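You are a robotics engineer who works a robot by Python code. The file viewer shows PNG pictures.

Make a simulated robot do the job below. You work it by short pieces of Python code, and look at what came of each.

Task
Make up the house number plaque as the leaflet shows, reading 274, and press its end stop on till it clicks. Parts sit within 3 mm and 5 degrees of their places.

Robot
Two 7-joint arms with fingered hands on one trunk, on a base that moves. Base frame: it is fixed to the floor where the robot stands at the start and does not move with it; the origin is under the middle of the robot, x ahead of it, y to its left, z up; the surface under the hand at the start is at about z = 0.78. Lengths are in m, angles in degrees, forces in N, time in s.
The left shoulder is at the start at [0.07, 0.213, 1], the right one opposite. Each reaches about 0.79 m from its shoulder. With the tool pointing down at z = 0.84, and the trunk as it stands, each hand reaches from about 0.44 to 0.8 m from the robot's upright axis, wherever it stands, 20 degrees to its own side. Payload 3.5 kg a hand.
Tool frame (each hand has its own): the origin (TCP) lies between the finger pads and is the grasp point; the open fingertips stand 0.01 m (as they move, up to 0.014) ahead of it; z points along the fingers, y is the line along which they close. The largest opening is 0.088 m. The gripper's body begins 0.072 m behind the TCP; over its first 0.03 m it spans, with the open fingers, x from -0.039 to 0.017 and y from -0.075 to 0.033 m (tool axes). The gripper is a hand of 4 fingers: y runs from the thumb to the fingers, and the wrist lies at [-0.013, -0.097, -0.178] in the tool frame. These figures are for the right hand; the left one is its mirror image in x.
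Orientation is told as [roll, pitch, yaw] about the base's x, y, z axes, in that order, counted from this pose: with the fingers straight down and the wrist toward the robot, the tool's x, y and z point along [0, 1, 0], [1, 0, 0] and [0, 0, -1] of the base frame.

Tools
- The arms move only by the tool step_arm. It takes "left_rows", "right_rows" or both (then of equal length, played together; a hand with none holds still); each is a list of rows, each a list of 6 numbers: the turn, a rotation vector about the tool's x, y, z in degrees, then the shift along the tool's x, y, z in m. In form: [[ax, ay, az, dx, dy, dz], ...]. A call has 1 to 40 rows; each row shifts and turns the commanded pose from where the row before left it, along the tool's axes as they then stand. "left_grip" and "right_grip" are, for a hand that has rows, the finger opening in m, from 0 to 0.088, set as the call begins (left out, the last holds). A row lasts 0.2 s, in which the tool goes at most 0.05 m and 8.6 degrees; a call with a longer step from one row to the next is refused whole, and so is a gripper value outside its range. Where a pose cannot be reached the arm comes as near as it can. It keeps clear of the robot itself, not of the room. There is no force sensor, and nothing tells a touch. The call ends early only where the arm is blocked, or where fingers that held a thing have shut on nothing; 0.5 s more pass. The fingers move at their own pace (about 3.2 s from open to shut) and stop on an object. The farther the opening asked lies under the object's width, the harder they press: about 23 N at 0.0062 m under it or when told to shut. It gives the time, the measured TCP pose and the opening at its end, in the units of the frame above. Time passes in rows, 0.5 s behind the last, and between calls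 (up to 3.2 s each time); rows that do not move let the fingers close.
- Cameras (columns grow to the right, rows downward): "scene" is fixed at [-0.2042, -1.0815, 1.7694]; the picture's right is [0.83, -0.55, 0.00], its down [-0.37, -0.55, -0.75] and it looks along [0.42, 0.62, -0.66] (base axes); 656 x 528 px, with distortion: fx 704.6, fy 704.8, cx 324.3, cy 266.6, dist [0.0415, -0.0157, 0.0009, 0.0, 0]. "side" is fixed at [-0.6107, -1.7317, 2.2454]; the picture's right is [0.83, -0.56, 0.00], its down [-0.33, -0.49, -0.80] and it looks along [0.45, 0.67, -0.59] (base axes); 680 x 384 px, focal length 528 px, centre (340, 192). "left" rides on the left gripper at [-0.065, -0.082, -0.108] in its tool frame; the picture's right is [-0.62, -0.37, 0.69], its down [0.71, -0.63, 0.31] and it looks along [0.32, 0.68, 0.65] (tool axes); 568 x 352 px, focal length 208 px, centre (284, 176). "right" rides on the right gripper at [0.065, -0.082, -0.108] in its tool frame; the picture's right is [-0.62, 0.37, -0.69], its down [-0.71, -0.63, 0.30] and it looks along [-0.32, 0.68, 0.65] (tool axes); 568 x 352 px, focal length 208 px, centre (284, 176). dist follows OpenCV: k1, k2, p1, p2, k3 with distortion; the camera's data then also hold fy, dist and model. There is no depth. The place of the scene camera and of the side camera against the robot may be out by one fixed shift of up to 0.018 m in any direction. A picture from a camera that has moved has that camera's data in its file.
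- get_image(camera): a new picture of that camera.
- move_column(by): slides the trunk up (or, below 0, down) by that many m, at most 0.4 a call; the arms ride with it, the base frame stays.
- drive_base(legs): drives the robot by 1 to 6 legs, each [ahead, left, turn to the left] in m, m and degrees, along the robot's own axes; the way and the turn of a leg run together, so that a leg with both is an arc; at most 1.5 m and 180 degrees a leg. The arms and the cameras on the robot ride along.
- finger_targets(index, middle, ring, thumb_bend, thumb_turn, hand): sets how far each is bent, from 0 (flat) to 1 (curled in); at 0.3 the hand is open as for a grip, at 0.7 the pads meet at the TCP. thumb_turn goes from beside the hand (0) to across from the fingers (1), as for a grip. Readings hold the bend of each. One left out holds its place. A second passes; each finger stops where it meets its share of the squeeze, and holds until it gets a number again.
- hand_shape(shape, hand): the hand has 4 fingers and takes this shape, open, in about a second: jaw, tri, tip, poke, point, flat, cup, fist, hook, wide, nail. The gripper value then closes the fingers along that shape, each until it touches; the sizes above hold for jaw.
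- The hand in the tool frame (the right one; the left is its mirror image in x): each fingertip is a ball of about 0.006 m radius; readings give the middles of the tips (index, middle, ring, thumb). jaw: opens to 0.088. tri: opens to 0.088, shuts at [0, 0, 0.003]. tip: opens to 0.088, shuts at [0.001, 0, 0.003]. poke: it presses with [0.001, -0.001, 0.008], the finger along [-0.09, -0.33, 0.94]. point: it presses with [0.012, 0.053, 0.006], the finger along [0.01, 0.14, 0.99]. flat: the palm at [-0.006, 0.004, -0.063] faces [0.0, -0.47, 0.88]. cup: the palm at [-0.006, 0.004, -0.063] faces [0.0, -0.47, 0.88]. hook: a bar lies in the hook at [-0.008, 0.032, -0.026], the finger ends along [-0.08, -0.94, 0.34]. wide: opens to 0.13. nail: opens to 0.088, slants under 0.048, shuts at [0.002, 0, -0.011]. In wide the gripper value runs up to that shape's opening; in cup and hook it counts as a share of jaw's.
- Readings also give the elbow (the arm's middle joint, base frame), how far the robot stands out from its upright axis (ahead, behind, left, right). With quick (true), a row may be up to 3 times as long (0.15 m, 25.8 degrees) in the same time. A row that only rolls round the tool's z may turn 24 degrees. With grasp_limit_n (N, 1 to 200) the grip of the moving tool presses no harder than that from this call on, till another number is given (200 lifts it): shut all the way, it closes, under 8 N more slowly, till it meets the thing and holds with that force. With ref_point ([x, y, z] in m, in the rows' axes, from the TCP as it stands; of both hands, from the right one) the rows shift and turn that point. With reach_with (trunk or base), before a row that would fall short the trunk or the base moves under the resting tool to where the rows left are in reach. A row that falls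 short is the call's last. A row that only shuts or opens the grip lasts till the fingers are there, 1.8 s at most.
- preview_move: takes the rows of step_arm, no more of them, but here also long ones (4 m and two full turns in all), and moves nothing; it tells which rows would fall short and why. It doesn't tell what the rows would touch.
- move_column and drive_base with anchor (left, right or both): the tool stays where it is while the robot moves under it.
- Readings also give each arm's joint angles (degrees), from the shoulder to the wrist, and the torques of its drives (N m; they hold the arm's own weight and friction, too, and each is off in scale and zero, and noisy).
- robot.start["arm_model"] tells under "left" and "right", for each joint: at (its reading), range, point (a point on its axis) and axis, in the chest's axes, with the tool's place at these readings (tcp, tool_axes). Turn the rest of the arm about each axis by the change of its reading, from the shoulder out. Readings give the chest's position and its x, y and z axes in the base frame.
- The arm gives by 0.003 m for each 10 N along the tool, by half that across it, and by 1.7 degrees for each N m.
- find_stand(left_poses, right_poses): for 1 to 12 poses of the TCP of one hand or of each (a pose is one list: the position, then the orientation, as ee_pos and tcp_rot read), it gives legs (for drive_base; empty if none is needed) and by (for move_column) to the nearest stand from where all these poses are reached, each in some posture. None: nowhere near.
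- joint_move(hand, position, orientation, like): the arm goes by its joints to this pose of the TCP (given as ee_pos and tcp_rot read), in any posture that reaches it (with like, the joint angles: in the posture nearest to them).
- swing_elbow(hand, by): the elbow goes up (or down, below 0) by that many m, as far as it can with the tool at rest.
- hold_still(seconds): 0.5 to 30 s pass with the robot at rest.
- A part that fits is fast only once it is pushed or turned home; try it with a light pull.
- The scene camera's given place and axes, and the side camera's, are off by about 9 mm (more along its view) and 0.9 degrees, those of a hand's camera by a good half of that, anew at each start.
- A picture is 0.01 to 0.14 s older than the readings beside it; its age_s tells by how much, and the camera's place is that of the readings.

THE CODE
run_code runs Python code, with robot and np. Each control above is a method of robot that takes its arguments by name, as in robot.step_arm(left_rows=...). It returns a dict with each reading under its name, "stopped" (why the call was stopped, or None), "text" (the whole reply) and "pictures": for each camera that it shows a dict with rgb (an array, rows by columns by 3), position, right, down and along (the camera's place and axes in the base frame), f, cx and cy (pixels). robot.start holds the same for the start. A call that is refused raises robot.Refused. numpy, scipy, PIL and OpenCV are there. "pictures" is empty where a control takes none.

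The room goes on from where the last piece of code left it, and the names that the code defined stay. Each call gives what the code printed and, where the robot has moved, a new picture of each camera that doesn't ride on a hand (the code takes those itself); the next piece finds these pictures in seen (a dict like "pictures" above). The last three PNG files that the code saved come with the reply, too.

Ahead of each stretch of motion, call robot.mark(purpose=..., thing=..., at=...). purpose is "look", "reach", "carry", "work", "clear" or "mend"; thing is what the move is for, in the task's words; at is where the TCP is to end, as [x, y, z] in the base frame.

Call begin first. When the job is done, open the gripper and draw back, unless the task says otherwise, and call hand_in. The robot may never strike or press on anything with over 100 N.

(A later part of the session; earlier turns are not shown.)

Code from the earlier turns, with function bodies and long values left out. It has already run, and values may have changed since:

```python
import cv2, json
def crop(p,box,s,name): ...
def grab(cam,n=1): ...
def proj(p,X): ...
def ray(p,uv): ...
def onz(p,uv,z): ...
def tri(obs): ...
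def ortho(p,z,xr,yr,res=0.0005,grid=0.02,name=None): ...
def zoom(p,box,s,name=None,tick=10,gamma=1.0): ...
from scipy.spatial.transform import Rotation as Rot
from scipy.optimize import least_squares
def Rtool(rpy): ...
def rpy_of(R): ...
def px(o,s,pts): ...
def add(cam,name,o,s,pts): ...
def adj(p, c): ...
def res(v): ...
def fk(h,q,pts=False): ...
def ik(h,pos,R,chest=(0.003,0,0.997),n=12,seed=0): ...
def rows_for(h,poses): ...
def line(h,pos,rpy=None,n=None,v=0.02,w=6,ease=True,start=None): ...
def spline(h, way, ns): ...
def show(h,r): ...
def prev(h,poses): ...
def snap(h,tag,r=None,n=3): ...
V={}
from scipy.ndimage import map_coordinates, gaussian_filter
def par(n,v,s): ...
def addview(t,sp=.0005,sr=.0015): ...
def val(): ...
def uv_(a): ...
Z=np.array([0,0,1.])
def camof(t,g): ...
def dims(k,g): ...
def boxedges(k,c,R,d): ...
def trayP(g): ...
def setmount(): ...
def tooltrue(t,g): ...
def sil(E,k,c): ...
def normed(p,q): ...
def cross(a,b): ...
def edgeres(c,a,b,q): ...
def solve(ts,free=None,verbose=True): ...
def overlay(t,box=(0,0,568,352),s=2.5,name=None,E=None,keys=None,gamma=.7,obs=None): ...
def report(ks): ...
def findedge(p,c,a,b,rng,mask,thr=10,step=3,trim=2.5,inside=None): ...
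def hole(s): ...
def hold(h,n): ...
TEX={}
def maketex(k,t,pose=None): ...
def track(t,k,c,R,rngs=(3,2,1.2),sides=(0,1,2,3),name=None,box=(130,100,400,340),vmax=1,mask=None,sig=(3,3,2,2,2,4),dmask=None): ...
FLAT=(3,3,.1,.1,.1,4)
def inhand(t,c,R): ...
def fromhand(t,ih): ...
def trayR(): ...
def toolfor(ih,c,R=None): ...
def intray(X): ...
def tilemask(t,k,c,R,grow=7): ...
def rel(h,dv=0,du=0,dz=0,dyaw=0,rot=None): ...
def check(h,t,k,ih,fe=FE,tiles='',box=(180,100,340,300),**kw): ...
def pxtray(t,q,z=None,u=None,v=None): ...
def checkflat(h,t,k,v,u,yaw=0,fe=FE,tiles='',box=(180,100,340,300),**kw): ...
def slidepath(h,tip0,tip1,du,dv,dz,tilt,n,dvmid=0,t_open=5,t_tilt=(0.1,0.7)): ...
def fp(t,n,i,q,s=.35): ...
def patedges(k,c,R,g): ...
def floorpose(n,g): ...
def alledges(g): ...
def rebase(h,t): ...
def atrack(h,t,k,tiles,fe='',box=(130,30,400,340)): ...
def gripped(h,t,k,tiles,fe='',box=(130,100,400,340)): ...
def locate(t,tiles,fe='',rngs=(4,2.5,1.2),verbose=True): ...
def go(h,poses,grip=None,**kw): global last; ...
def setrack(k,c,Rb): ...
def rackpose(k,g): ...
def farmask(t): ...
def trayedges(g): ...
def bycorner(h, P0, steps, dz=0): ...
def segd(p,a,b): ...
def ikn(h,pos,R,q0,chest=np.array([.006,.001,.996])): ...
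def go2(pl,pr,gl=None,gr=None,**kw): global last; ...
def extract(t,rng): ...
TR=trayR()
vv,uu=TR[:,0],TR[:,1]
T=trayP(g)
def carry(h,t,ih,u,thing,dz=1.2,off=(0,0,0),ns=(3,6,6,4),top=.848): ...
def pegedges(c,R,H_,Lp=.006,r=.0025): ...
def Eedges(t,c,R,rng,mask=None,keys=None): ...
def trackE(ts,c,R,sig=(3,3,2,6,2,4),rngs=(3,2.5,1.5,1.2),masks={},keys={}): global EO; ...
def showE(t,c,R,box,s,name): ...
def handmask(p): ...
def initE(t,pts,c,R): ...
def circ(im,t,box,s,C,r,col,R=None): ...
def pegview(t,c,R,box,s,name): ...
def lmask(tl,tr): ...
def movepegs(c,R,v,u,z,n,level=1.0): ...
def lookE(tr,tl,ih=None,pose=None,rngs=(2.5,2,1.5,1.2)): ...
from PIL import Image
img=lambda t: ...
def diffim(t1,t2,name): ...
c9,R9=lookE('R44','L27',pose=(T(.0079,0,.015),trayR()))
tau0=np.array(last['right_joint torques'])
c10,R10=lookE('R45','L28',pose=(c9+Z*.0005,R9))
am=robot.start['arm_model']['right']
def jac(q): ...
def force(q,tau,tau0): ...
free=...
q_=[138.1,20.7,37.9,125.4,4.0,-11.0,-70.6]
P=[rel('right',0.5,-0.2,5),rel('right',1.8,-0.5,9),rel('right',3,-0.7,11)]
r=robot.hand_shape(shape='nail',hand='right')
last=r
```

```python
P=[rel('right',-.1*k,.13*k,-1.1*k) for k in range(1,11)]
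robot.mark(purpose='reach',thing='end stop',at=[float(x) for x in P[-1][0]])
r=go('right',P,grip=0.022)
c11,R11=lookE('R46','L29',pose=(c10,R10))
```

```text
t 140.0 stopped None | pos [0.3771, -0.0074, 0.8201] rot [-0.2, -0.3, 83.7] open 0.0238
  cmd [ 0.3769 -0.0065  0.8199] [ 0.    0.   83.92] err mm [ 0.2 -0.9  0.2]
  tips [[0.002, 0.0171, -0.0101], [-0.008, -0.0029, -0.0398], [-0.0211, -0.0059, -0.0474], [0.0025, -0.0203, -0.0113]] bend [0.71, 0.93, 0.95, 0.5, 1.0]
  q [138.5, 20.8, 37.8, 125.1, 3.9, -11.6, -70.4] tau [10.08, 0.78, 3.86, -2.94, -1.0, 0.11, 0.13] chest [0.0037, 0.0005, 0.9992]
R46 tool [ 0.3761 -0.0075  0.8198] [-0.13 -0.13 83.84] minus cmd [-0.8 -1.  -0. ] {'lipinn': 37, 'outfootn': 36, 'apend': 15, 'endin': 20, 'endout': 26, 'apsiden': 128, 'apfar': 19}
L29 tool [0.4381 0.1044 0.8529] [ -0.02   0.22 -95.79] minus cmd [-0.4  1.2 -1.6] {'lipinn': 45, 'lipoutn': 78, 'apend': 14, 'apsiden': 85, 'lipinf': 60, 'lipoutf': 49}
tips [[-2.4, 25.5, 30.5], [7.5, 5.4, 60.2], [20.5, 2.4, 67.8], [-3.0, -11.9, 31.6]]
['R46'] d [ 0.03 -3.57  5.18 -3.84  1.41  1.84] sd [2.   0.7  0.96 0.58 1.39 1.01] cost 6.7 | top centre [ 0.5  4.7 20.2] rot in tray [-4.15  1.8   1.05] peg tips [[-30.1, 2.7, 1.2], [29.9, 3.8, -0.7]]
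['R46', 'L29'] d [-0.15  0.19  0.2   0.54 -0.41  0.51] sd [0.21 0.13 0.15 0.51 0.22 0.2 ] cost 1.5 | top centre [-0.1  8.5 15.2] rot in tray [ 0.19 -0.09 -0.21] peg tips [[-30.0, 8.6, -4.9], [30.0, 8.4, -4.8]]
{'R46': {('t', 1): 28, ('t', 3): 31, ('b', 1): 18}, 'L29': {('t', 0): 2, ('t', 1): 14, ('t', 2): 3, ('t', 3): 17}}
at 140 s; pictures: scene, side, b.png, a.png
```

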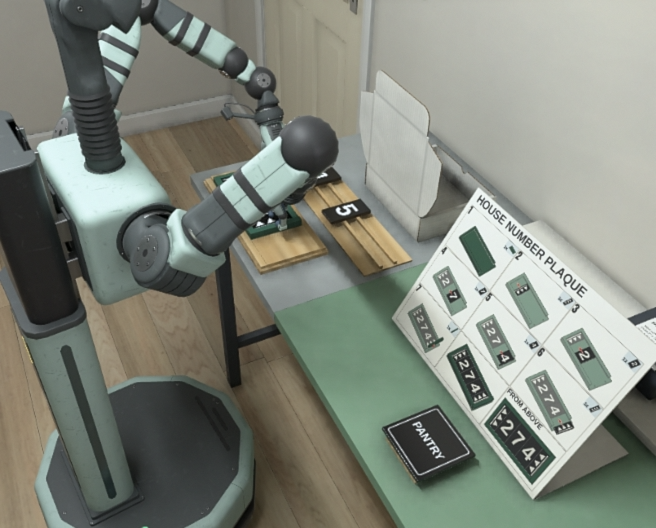

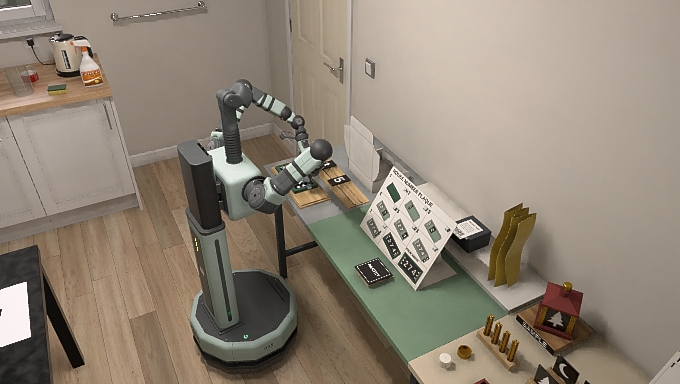

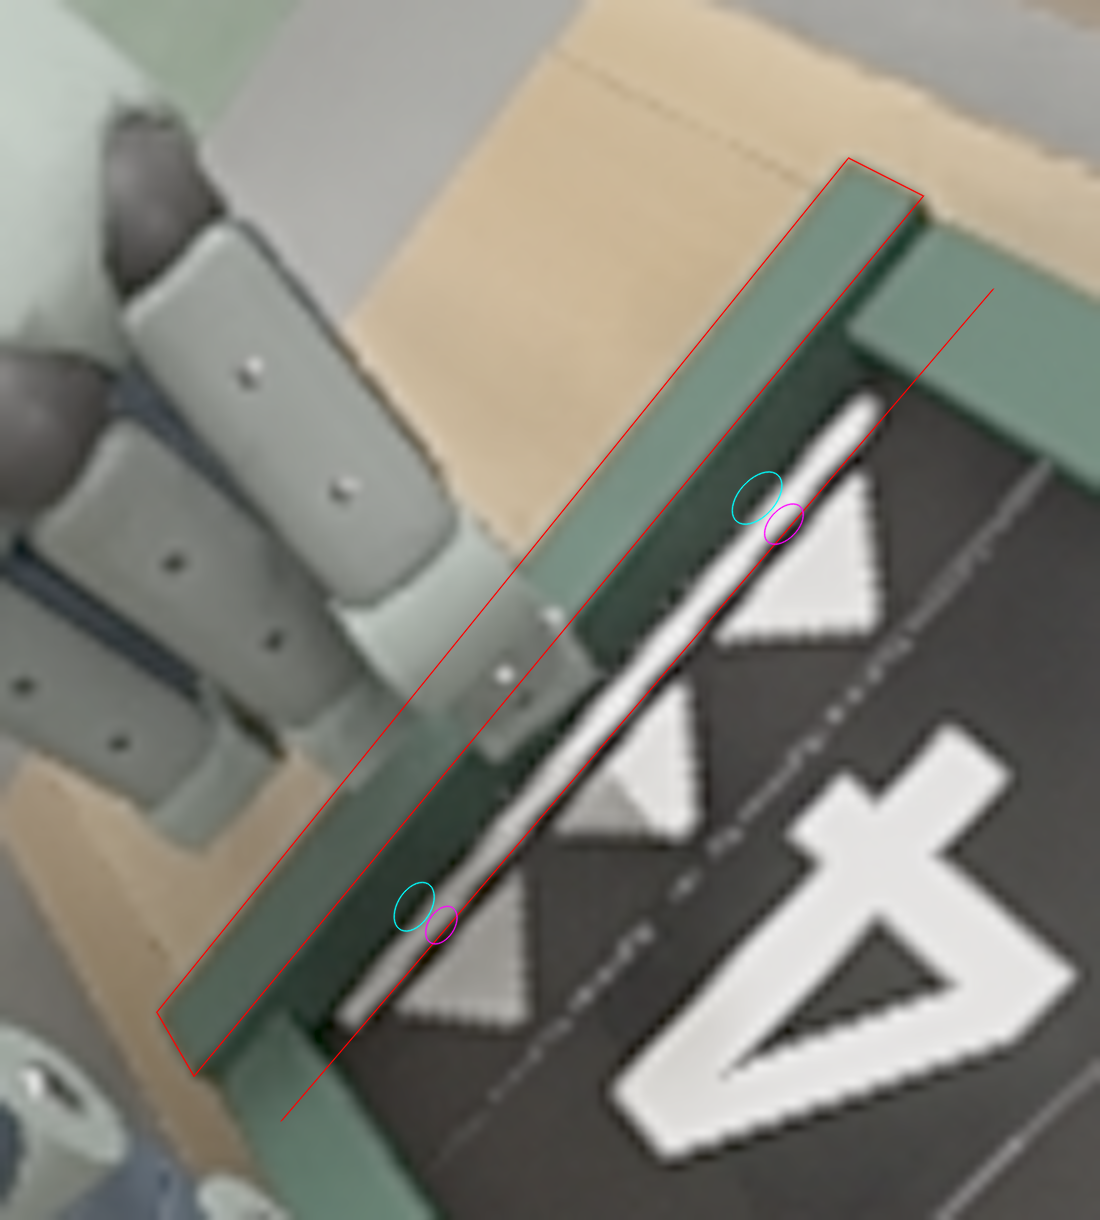

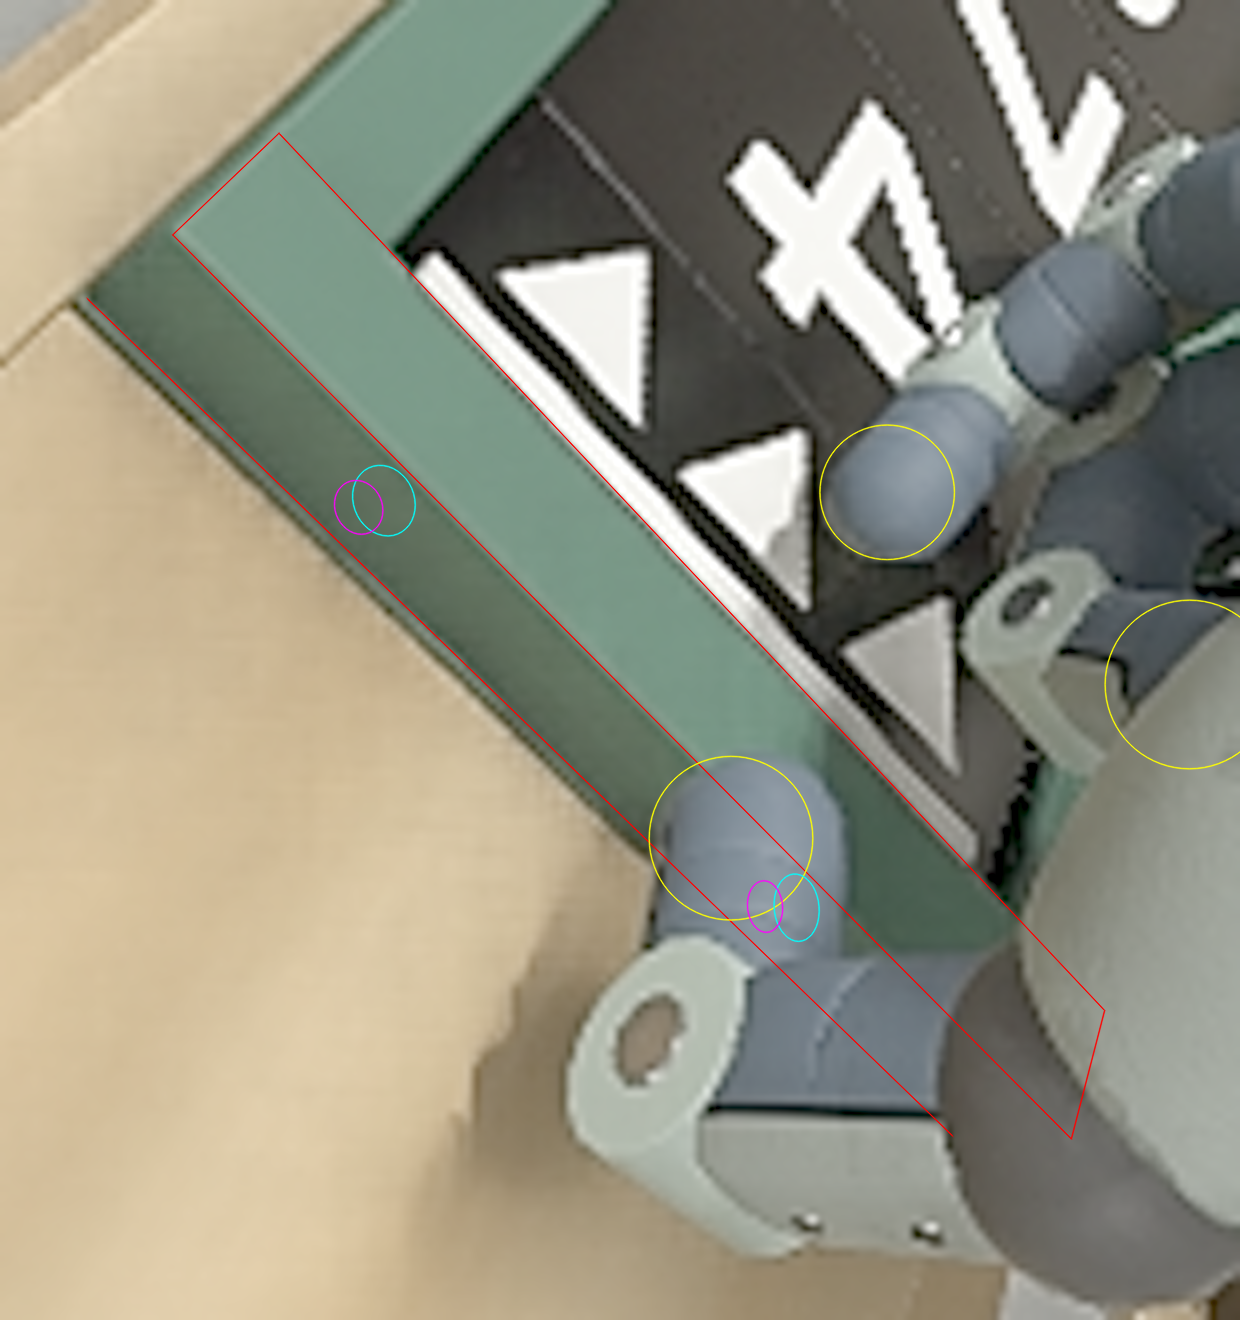

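```python
print(np.round(TR,3))
P=[rel('right',2.4*min(1,1.5*a),2.5*min(1,1.5*a),-17.5*a,rot=(7*min(1,1.5*a),0,0)) for a in (.17,.42,.67,.85,.95,1)]
prev('right',P)
robot.mark(purpose='reach',thing='end stop',at=[float(x) for x in P[-1][0]])
r=go('right',P)
free=np.mean([free,free,[10.08,0.78,3.86,-2.94,-1.0,0.11,0.13]],0)
print('force',force(r['right_joint angles'],r['right_joint torques'],free))
c12,R12=lookE('R47','L30',pose=(c11,R11))
```

```text
[[ 0.995  0.105  0.   ]
 [-0.105  0.995  0.   ]
 [ 0.     0.     1.   ]]
max step 2.6 0.005 6
every row is in reach
right fingertips at the last pose, as now bent (base frame): [[0.379, 0.01, 0.814], [0.386, -0.014, 0.842], [0.398, -0.019, 0.848], [0.375, -0.026, 0.812]]
t 141.5 stopped None | pos [0.3798, -0.0057, 0.8019] rot [-0.3, -7.0, 83.9] open 0.022
  cmd [ 0.3795 -0.0043  0.8024] [ 0.01 -7.   83.92] err mm [ 0.3 -1.4 -0.5]
  tips [[0.0018, 0.0174, -0.0111], [-0.008, -0.0029, -0.0398], [-0.0207, -0.0058, -0.0459], [0.0028, -0.0171, -0.0118]] bend [0.71, 0.93, 0.95, 0.5, 1.0]
  q [132.8, 24.9, 35.5, 125.8, -1.4, -7.1, -77.2] tau [10.15, 0.13, 3.63, -2.43, -1.26, 0.15, 0.1] chest [0.0038, 0.0004, 0.9992]
force (array([ 0.5, -1.5,  0.6]), array([0.4, 1. , 1.2]))
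R47 tool [ 0.3794 -0.0058  0.8027] [-0.33 -7.05 83.81] minus cmd [-0.1 -1.5  0.4] {'lipinn': 30, 'outfootn': 28, 'endin': 1, 'apsiden': 119, 'apfar': 17}
L30 tool [0.4381 0.1043 0.8529] [ -0.02   0.22 -95.78] minus cmd [-0.4  1.2 -1.6] {'lipinn': 40, 'lipoutn': 78, 'apend': 15, 'apsiden': 85, 'lipinf': 61, 'lipoutf': 49}
tips [[0.8, 26.4, 16.4], [10.4, 2.7, 42.4], [23.0, -1.0, 48.2], [-0.3, -7.9, 12.8]]
['R47'] d [-0.1  -3.2   2.69  1.87  0.85  0.98] sd [2.   0.8  0.73 0.55 1.18 1.14] cost 3.1 | top centre [ 0.2  5.3 17.9] rot in tray [2.07 0.74 0.79] peg tips [[-30.1, 5.6, -1.7], [29.9, 6.4, -2.5]]
['R47', 'L30'] d [-0.17 -0.14  0.01  0.18 -0.5   0.43] sd [0.22 0.2  0.17 0.59 0.26 0.3 ] cost 7.6 | top centre [-0.2  8.3 15.2] rot in tray [ 0.37 -0.59  0.22] peg tips [[-30.0, 8.3, -5.1], [30.0, 8.5, -4.5]]
{'R47': {('t', 1): 31, ('t', 3): 9, ('b', 1): 29}, 'L30': {('t', 0): 2, ('t', 1): 15, ('t', 2): 3, ('t', 3): 17}}
at 141 s; pictures: scene, side, b.png, a.png
```

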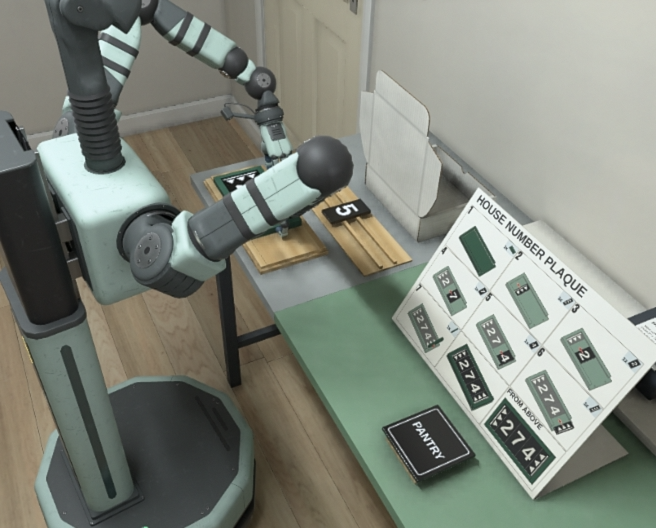

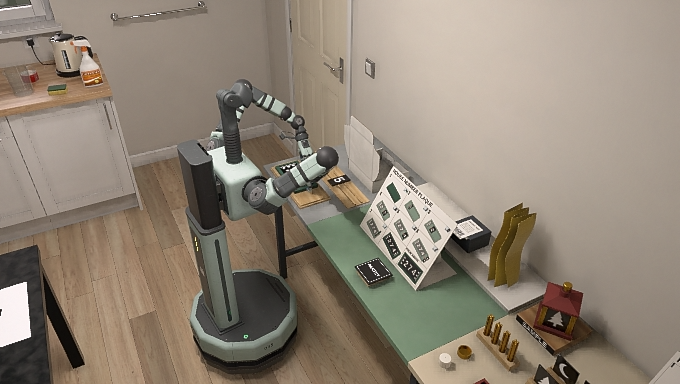

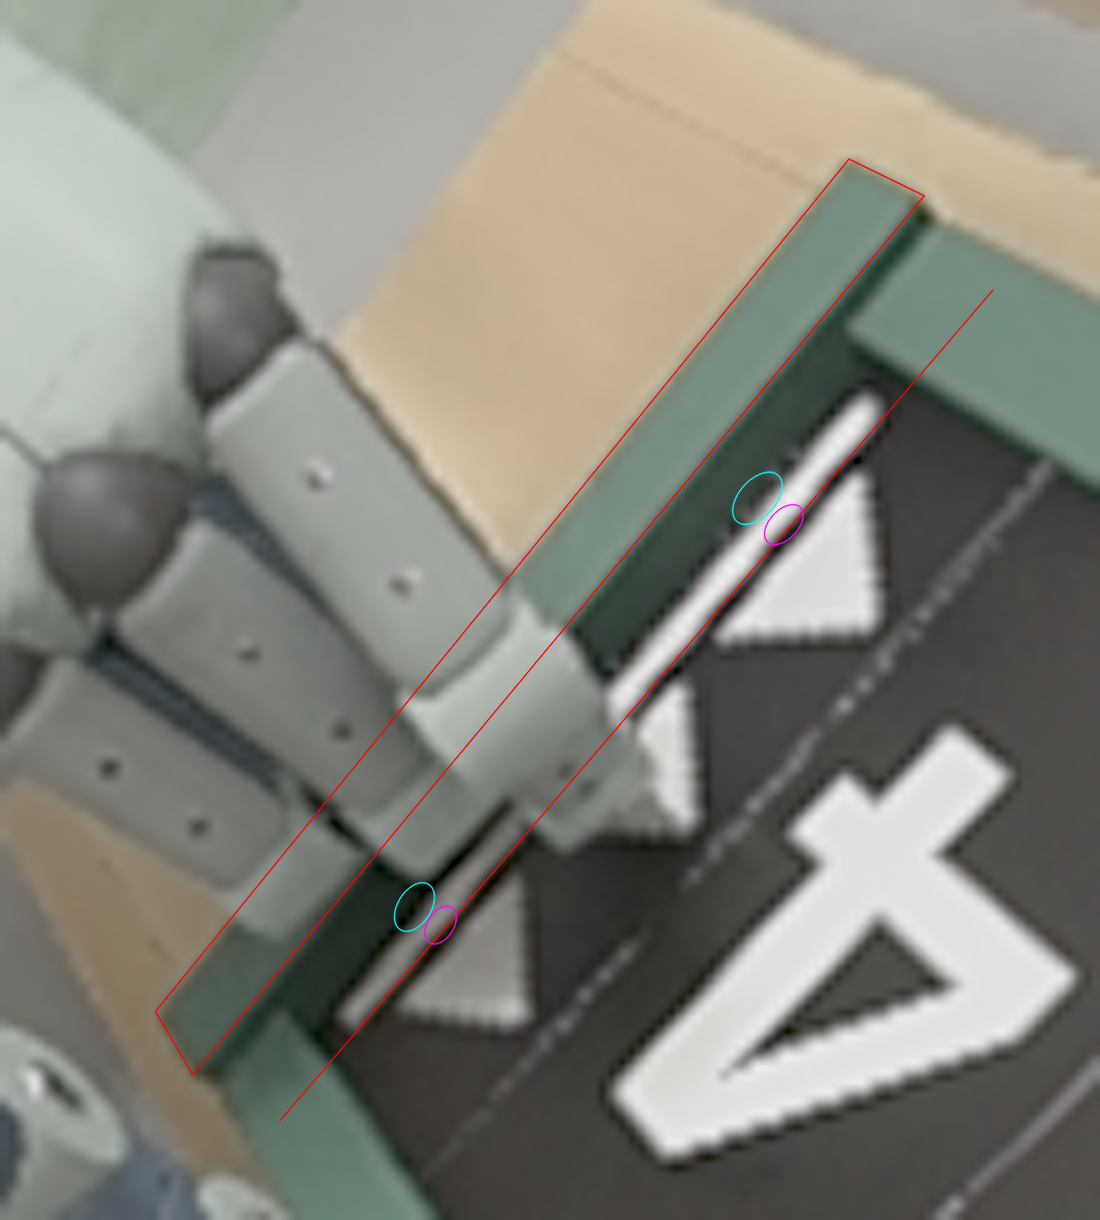

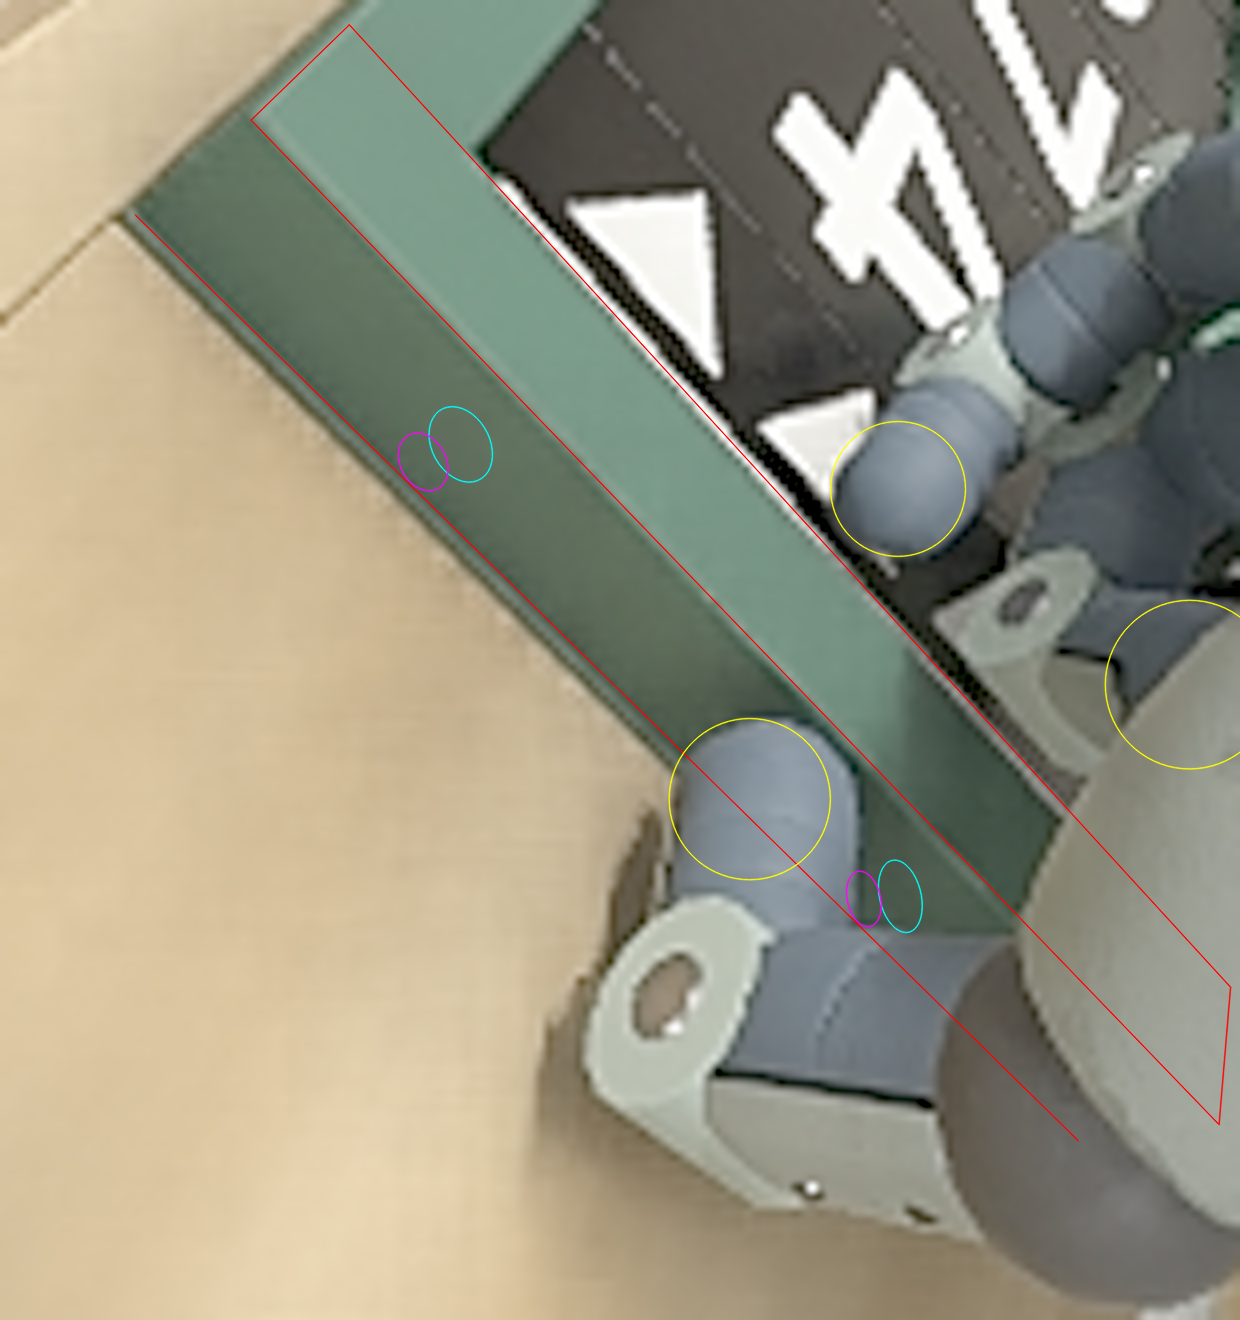

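```python
free7=np.array(r['right_joint torques'])
P=[rel('right',0,-.7,-1.1),rel('right',0,-1.1,-2.0)]
r=go('right',P)
print('force',force(r['right_joint angles'],r['right_joint torques'],free7))
c12,R12=lookE('R48','L31',pose=(c11,R11))
```

```text
t 142.2 stopped None | pos [0.3796, -0.006, 0.8013] rot [-0.4, -7.0, 83.9] open 0.022
  cmd [ 0.3794 -0.0054  0.8004] [ 0.01 -7.   83.92] err mm [ 0.2 -0.6  0.9]
  tips [[0.0018, 0.0174, -0.0111], [-0.008, -0.0029, -0.0398], [-0.0207, -0.0058, -0.0459], [0.0028, -0.0171, -0.0118]] bend [0.71, 0.93, 0.95, 0.5, 1.0]
  q [132.6, 25.0, 35.3, 125.8, -1.5, -6.9, -77.6] tau [9.89, -0.32, 3.46, -2.21, -0.97, -0.01, 0.12] chest [0.0037, 0.0005, 0.9992]
force (array([0.5, 0.9, 0.7]), array([0.4, 1. , 1.2]))
R48 tool [ 0.3799 -0.0034  0.8016] [-0.2  -7.51 83.8 ] minus cmd [0.5 2.  1.2] {'front': 1, 'lipinn': 29, 'outfootn': 26, 'endin': 20, 'endout': 22, 'apsiden': 120, 'apfar': 17}
L31 tool [0.4381 0.1044 0.8529] [ -0.01   0.21 -95.79] minus cmd [-0.4  1.2 -1.6] {'lipinn': 53, 'lipoutn': 78, 'apend': 16, 'apsiden': 83, 'lipinf': 62, 'lipoutf': 49}
tips [[1.2, 28.7, 15.4], [10.8, 4.8, 41.2], [23.4, 1.1, 46.9], [0.0, -5.6, 11.5]]
['R48'] d [ 0.04 -2.67  5.04 -2.53  1.55  1.65] sd [2.   0.89 0.83 0.56 1.08 1.19] cost 8.3 | top centre [ 0.3  5.8 20.3] rot in tray [-2.32  1.49  1.41] peg tips [[-30.2, 4.2, 1.0], [29.7, 5.7, -0.5]]
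['R48', 'L31'] d [ 0.2   0.75  0.5  -0.19  0.03  0.06] sd [0.2  0.21 0.18 1.04 0.25 0.29] cost 2.0 | top centre [ 0.   9.2 15.7] rot in tray [ 0.01 -0.06 -0.15] peg tips [[-29.9, 9.3, -4.3], [30.1, 9.2, -4.3]]
{'R48': {('t', 3): 3, ('b', 1): 29}, 'L31': {('t', 0): 2, ('t', 1): 16, ('t', 2): 3, ('t', 3): 18}}
at 142 s; pictures: scene, side, b.png, a.png
```

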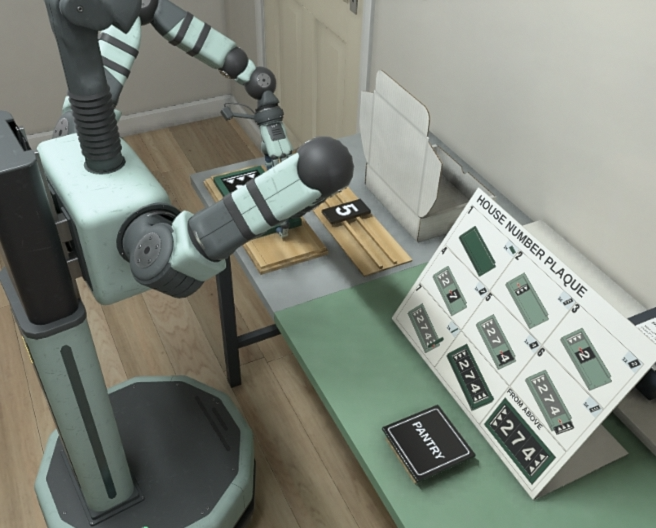

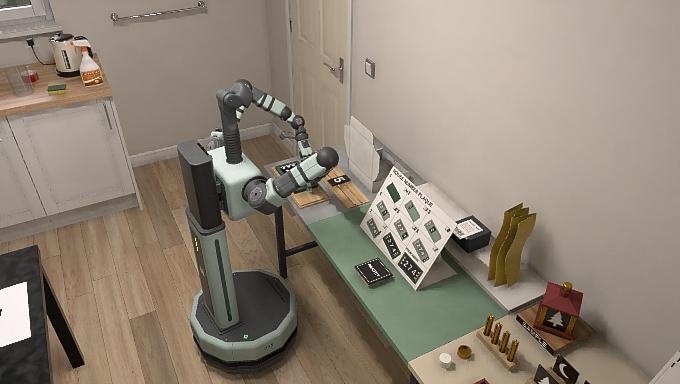

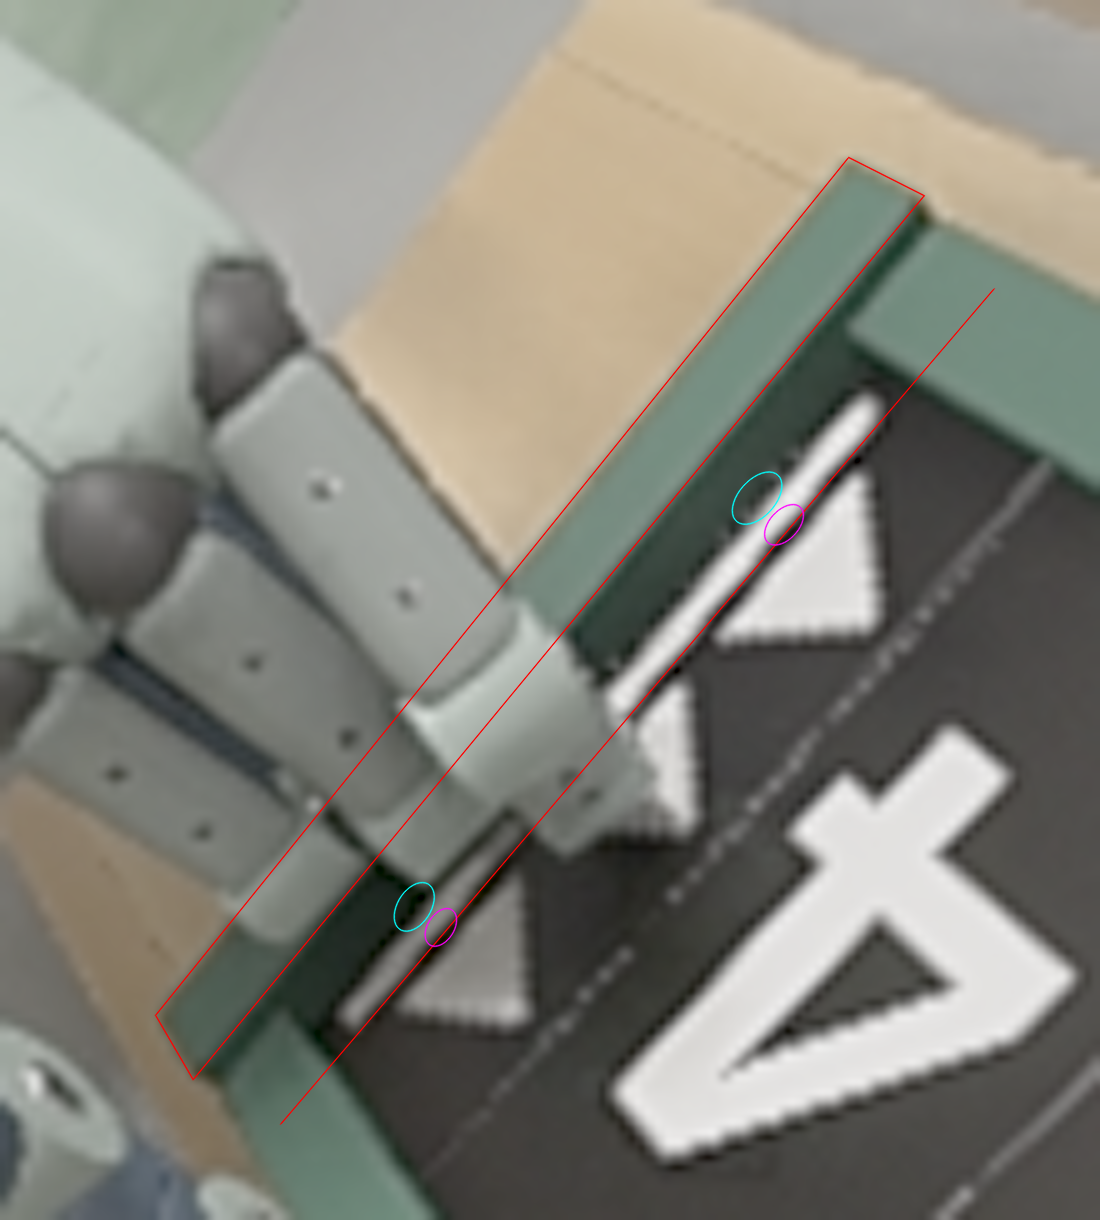

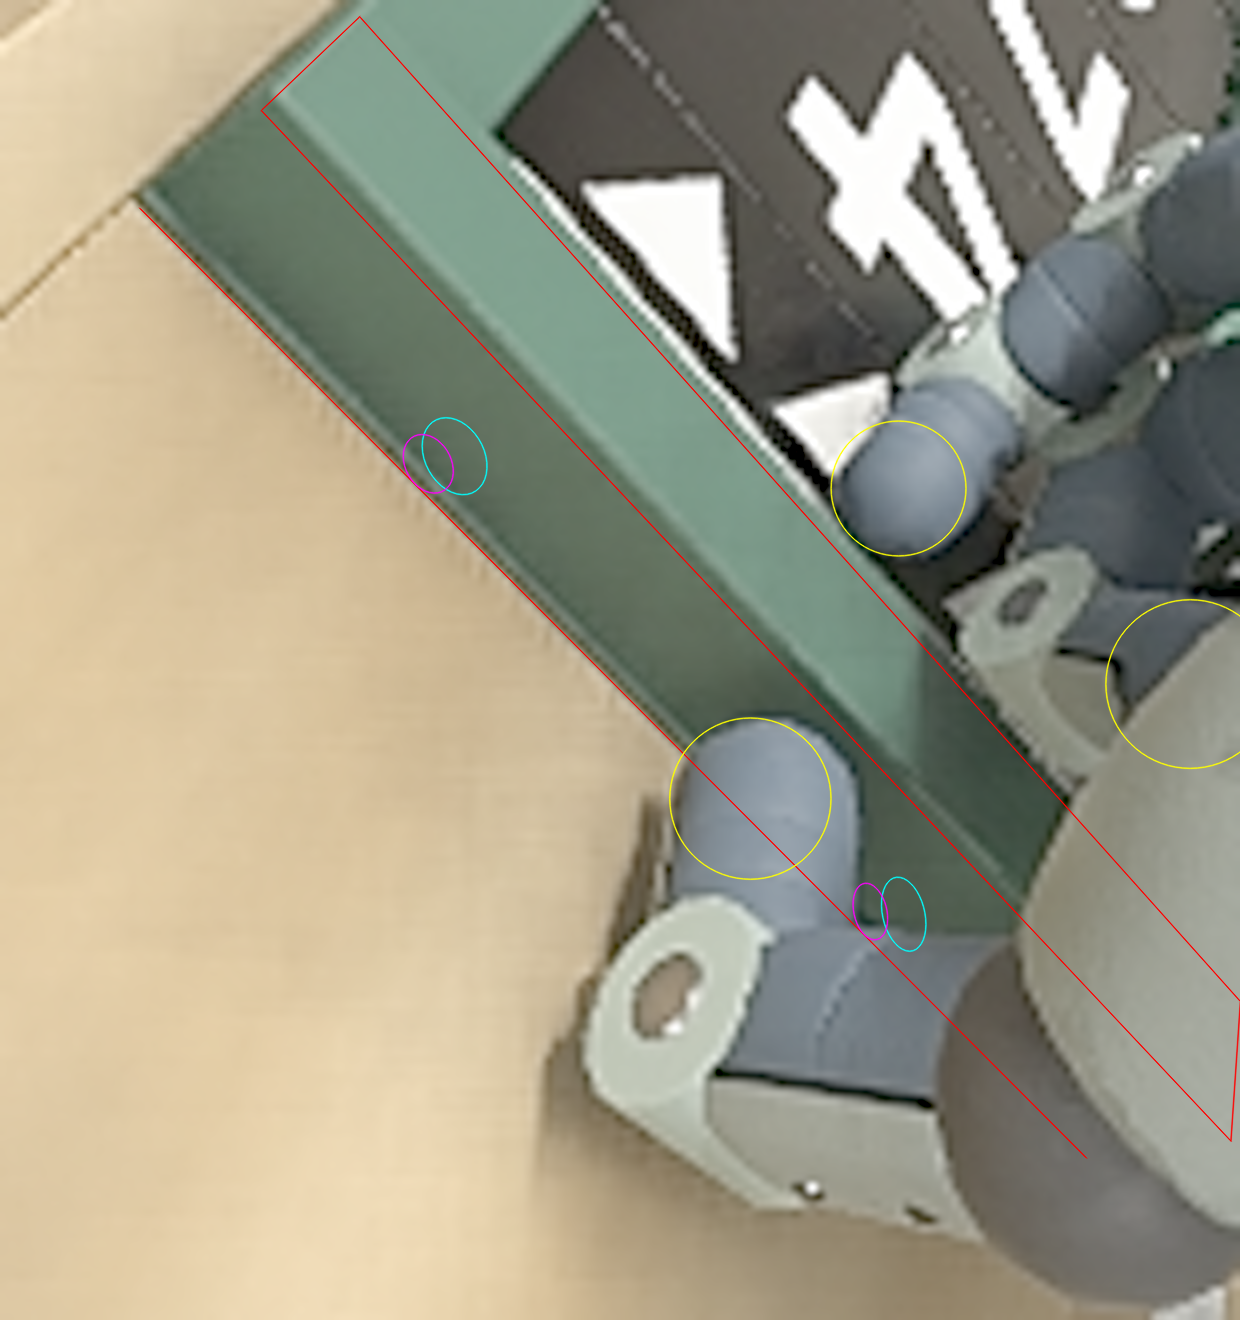

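```python
def relcam(t0,t1,c0=None,ur=(.028,.20),vr=(-.042,.042),x0=None,show_=False):
    c0=c0 or camof(t0,val()); U,Vv=np.meshgrid(np.arange(*ur,.0005),np.arange(*vr,.0005))
    X=T(0,0,.008)+U.ravel()[:,None]*uu+Vv.ravel()[:,None]*vv; q=proj(c0,X)
    def prep(t):
        a=V[t]['rgb']; return a.mean(2)
    m=np.zeros((352,568),bool)
    if V[t0]['hand']=='right':
        mm=np.zeros((352,568),np.uint8); cv2.fillPoly(mm,[np.array([(270,200),(296,178),(322,154),(345,138),(400,120),(568,120),(568,352),(250,352),(255,230)],np.int32)],1); m=mm>0
    else: m=handmask(V[t0])>0; m=m|V[t0].get('extramask',False)
    ok=(q[:,0]>3)&(q[:,0]<564)&(q[:,1]>3)&(q[:,1]<348); ok[ok]&=~m[q[ok,1].astype(int),q[ok,0].astype(int)].astype(bool)
    X=X[ok];q=q[ok]
    from scipy.ndimage import map_coordinates
    x=np.r_[np.zeros(6),1,0]; p0=V[t0]['tcp']
    def mk(x):
        Q=Rot.from_rotvec(TR@x[3:6],degrees=True).as_matrix(); c=dict(c0); c['position']=p0+TR@x[:3]*.001+Q@(c0['position']-p0)
        for k in('right','down','along'): c[k]=Q@c0[k]
        return c
    for s in (2.5,1.2,.8):
        A=gaussian_filter(prep(t0),s);B=gaussian_filter(prep(t1),s); a=map_coordinates(A,[q[:,1],q[:,0]],order=1)
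        def f(x):
            q1=proj(mk(x),X); return np.r_[(map_coordinates(B,[q1[:,1],q1[:,0]],order=1)*x[6]+x[7]-a)/25,x[3:6]/.15]
        x=least_squares(f,x,loss='soft_l1',diff_step=None,x_scale=[1,1,1,.3,.3,.3,.1,10]).x
    print(t0,'->',t1,'hand moved (v,u,z) mm',np.round(x[:3],2),'rot',np.round(x[3:6],2),len(X))
    return mk(x)
for a,b in (('R44','R45'),('R47','R48'),('L30','L31'),('L27','L28')): relcam(a,b)
```

```text
R44 -> R45 hand moved (v,u,z) mm [-0.46 -0.35  3.88] rot [ 0.01 -0.04 -0.08] 38852
R47 -> R48 hand moved (v,u,z) mm [ 0.38 -0.94 -1.77] rot [ 0.04 -0.05 -0.03] 41113
L30 -> L31 hand moved (v,u,z) mm [0.   0.03 0.01] rot [0.01 0.02 0.  ] 53245
L27 -> L28 hand moved (v,u,z) mm [ 0.05 -0.36  0.07] rot [-0.02  0.12 -0.  ] 56385
at 142 s; pictures: none, as the robot has not moved
```

```python
free7=(free7+np.array(r['right_joint torques']))/2
r=go('right',hold('right',1),grip=0.0,grasp_limit_n=8)
print('force',force(r['right_joint angles'],r['right_joint torques'],free7))
snap('right','R49');snap('left','L32')
cam48=relcam('R47','R48'); cam49=relcam('R48','R49',c0=cam48); relcam('L31','L32')
def pair(ts,box,s,name):
    ims=[Image.fromarray(np.clip(255*(V[t]['rgb']/255)**.6,0,255).astype(np.uint8)).crop(box).resize(((box[2]-box[0])*s,(box[3]-box[1])*s),Image.BICUBIC) for t in ts]
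    W_=Image.new('RGB',(sum(i.width for i in ims),ims[0].height))
    for i,m_ in enumerate(ims): W_.paste(m_,(m_.width*i,0))
    W_.save(name)
pair(['R48','R49'],(195,125,345,285),6,'a.png'); diffim('L31','L32','b.png')
```

```text
t 143.9 stopped None | pos [0.3797, -0.0059, 0.801] rot [-0.3, -6.9, 83.9] open 0.0119
  cmd [ 0.3794 -0.0054  0.8004] [ 0.01 -7.   83.92] err mm [ 0.3 -0.5  0.6]
  tips [[0.0034, 0.01, -0.0109], [-0.0069, -0.0035, -0.045], [-0.0204, -0.006, -0.0505], [0.0019, -0.0132, -0.0121]] bend [0.74, 0.97, 0.99, 0.5, 1.0]
  q [132.6, 24.9, 35.3, 125.8, -1.5, -7.0, -77.6] tau [10.57, -0.39, 3.65, -1.68, -0.91, -0.09, 0.16] chest [0.0039, 0.0006, 0.9992]
force (array([ 0.9,  2. , -1.3]), array([0.4, 1. , 1.2]))
R47 -> R48 hand moved (v,u,z) mm [ 0.38 -0.94 -1.77] rot [ 0.04 -0.05 -0.03] 41113
R48 -> R49 hand moved (v,u,z) mm [ 0.31  0.27 -0.52] rot [-0.07  0.01  0.01] 41345
L31 -> L32 hand moved (v,u,z) mm [ 0.09  0.03 -0.06] rot [ 0.03  0.01 -0.01] 52610
at 144 s; pictures: scene, side, a.png, b.png
```

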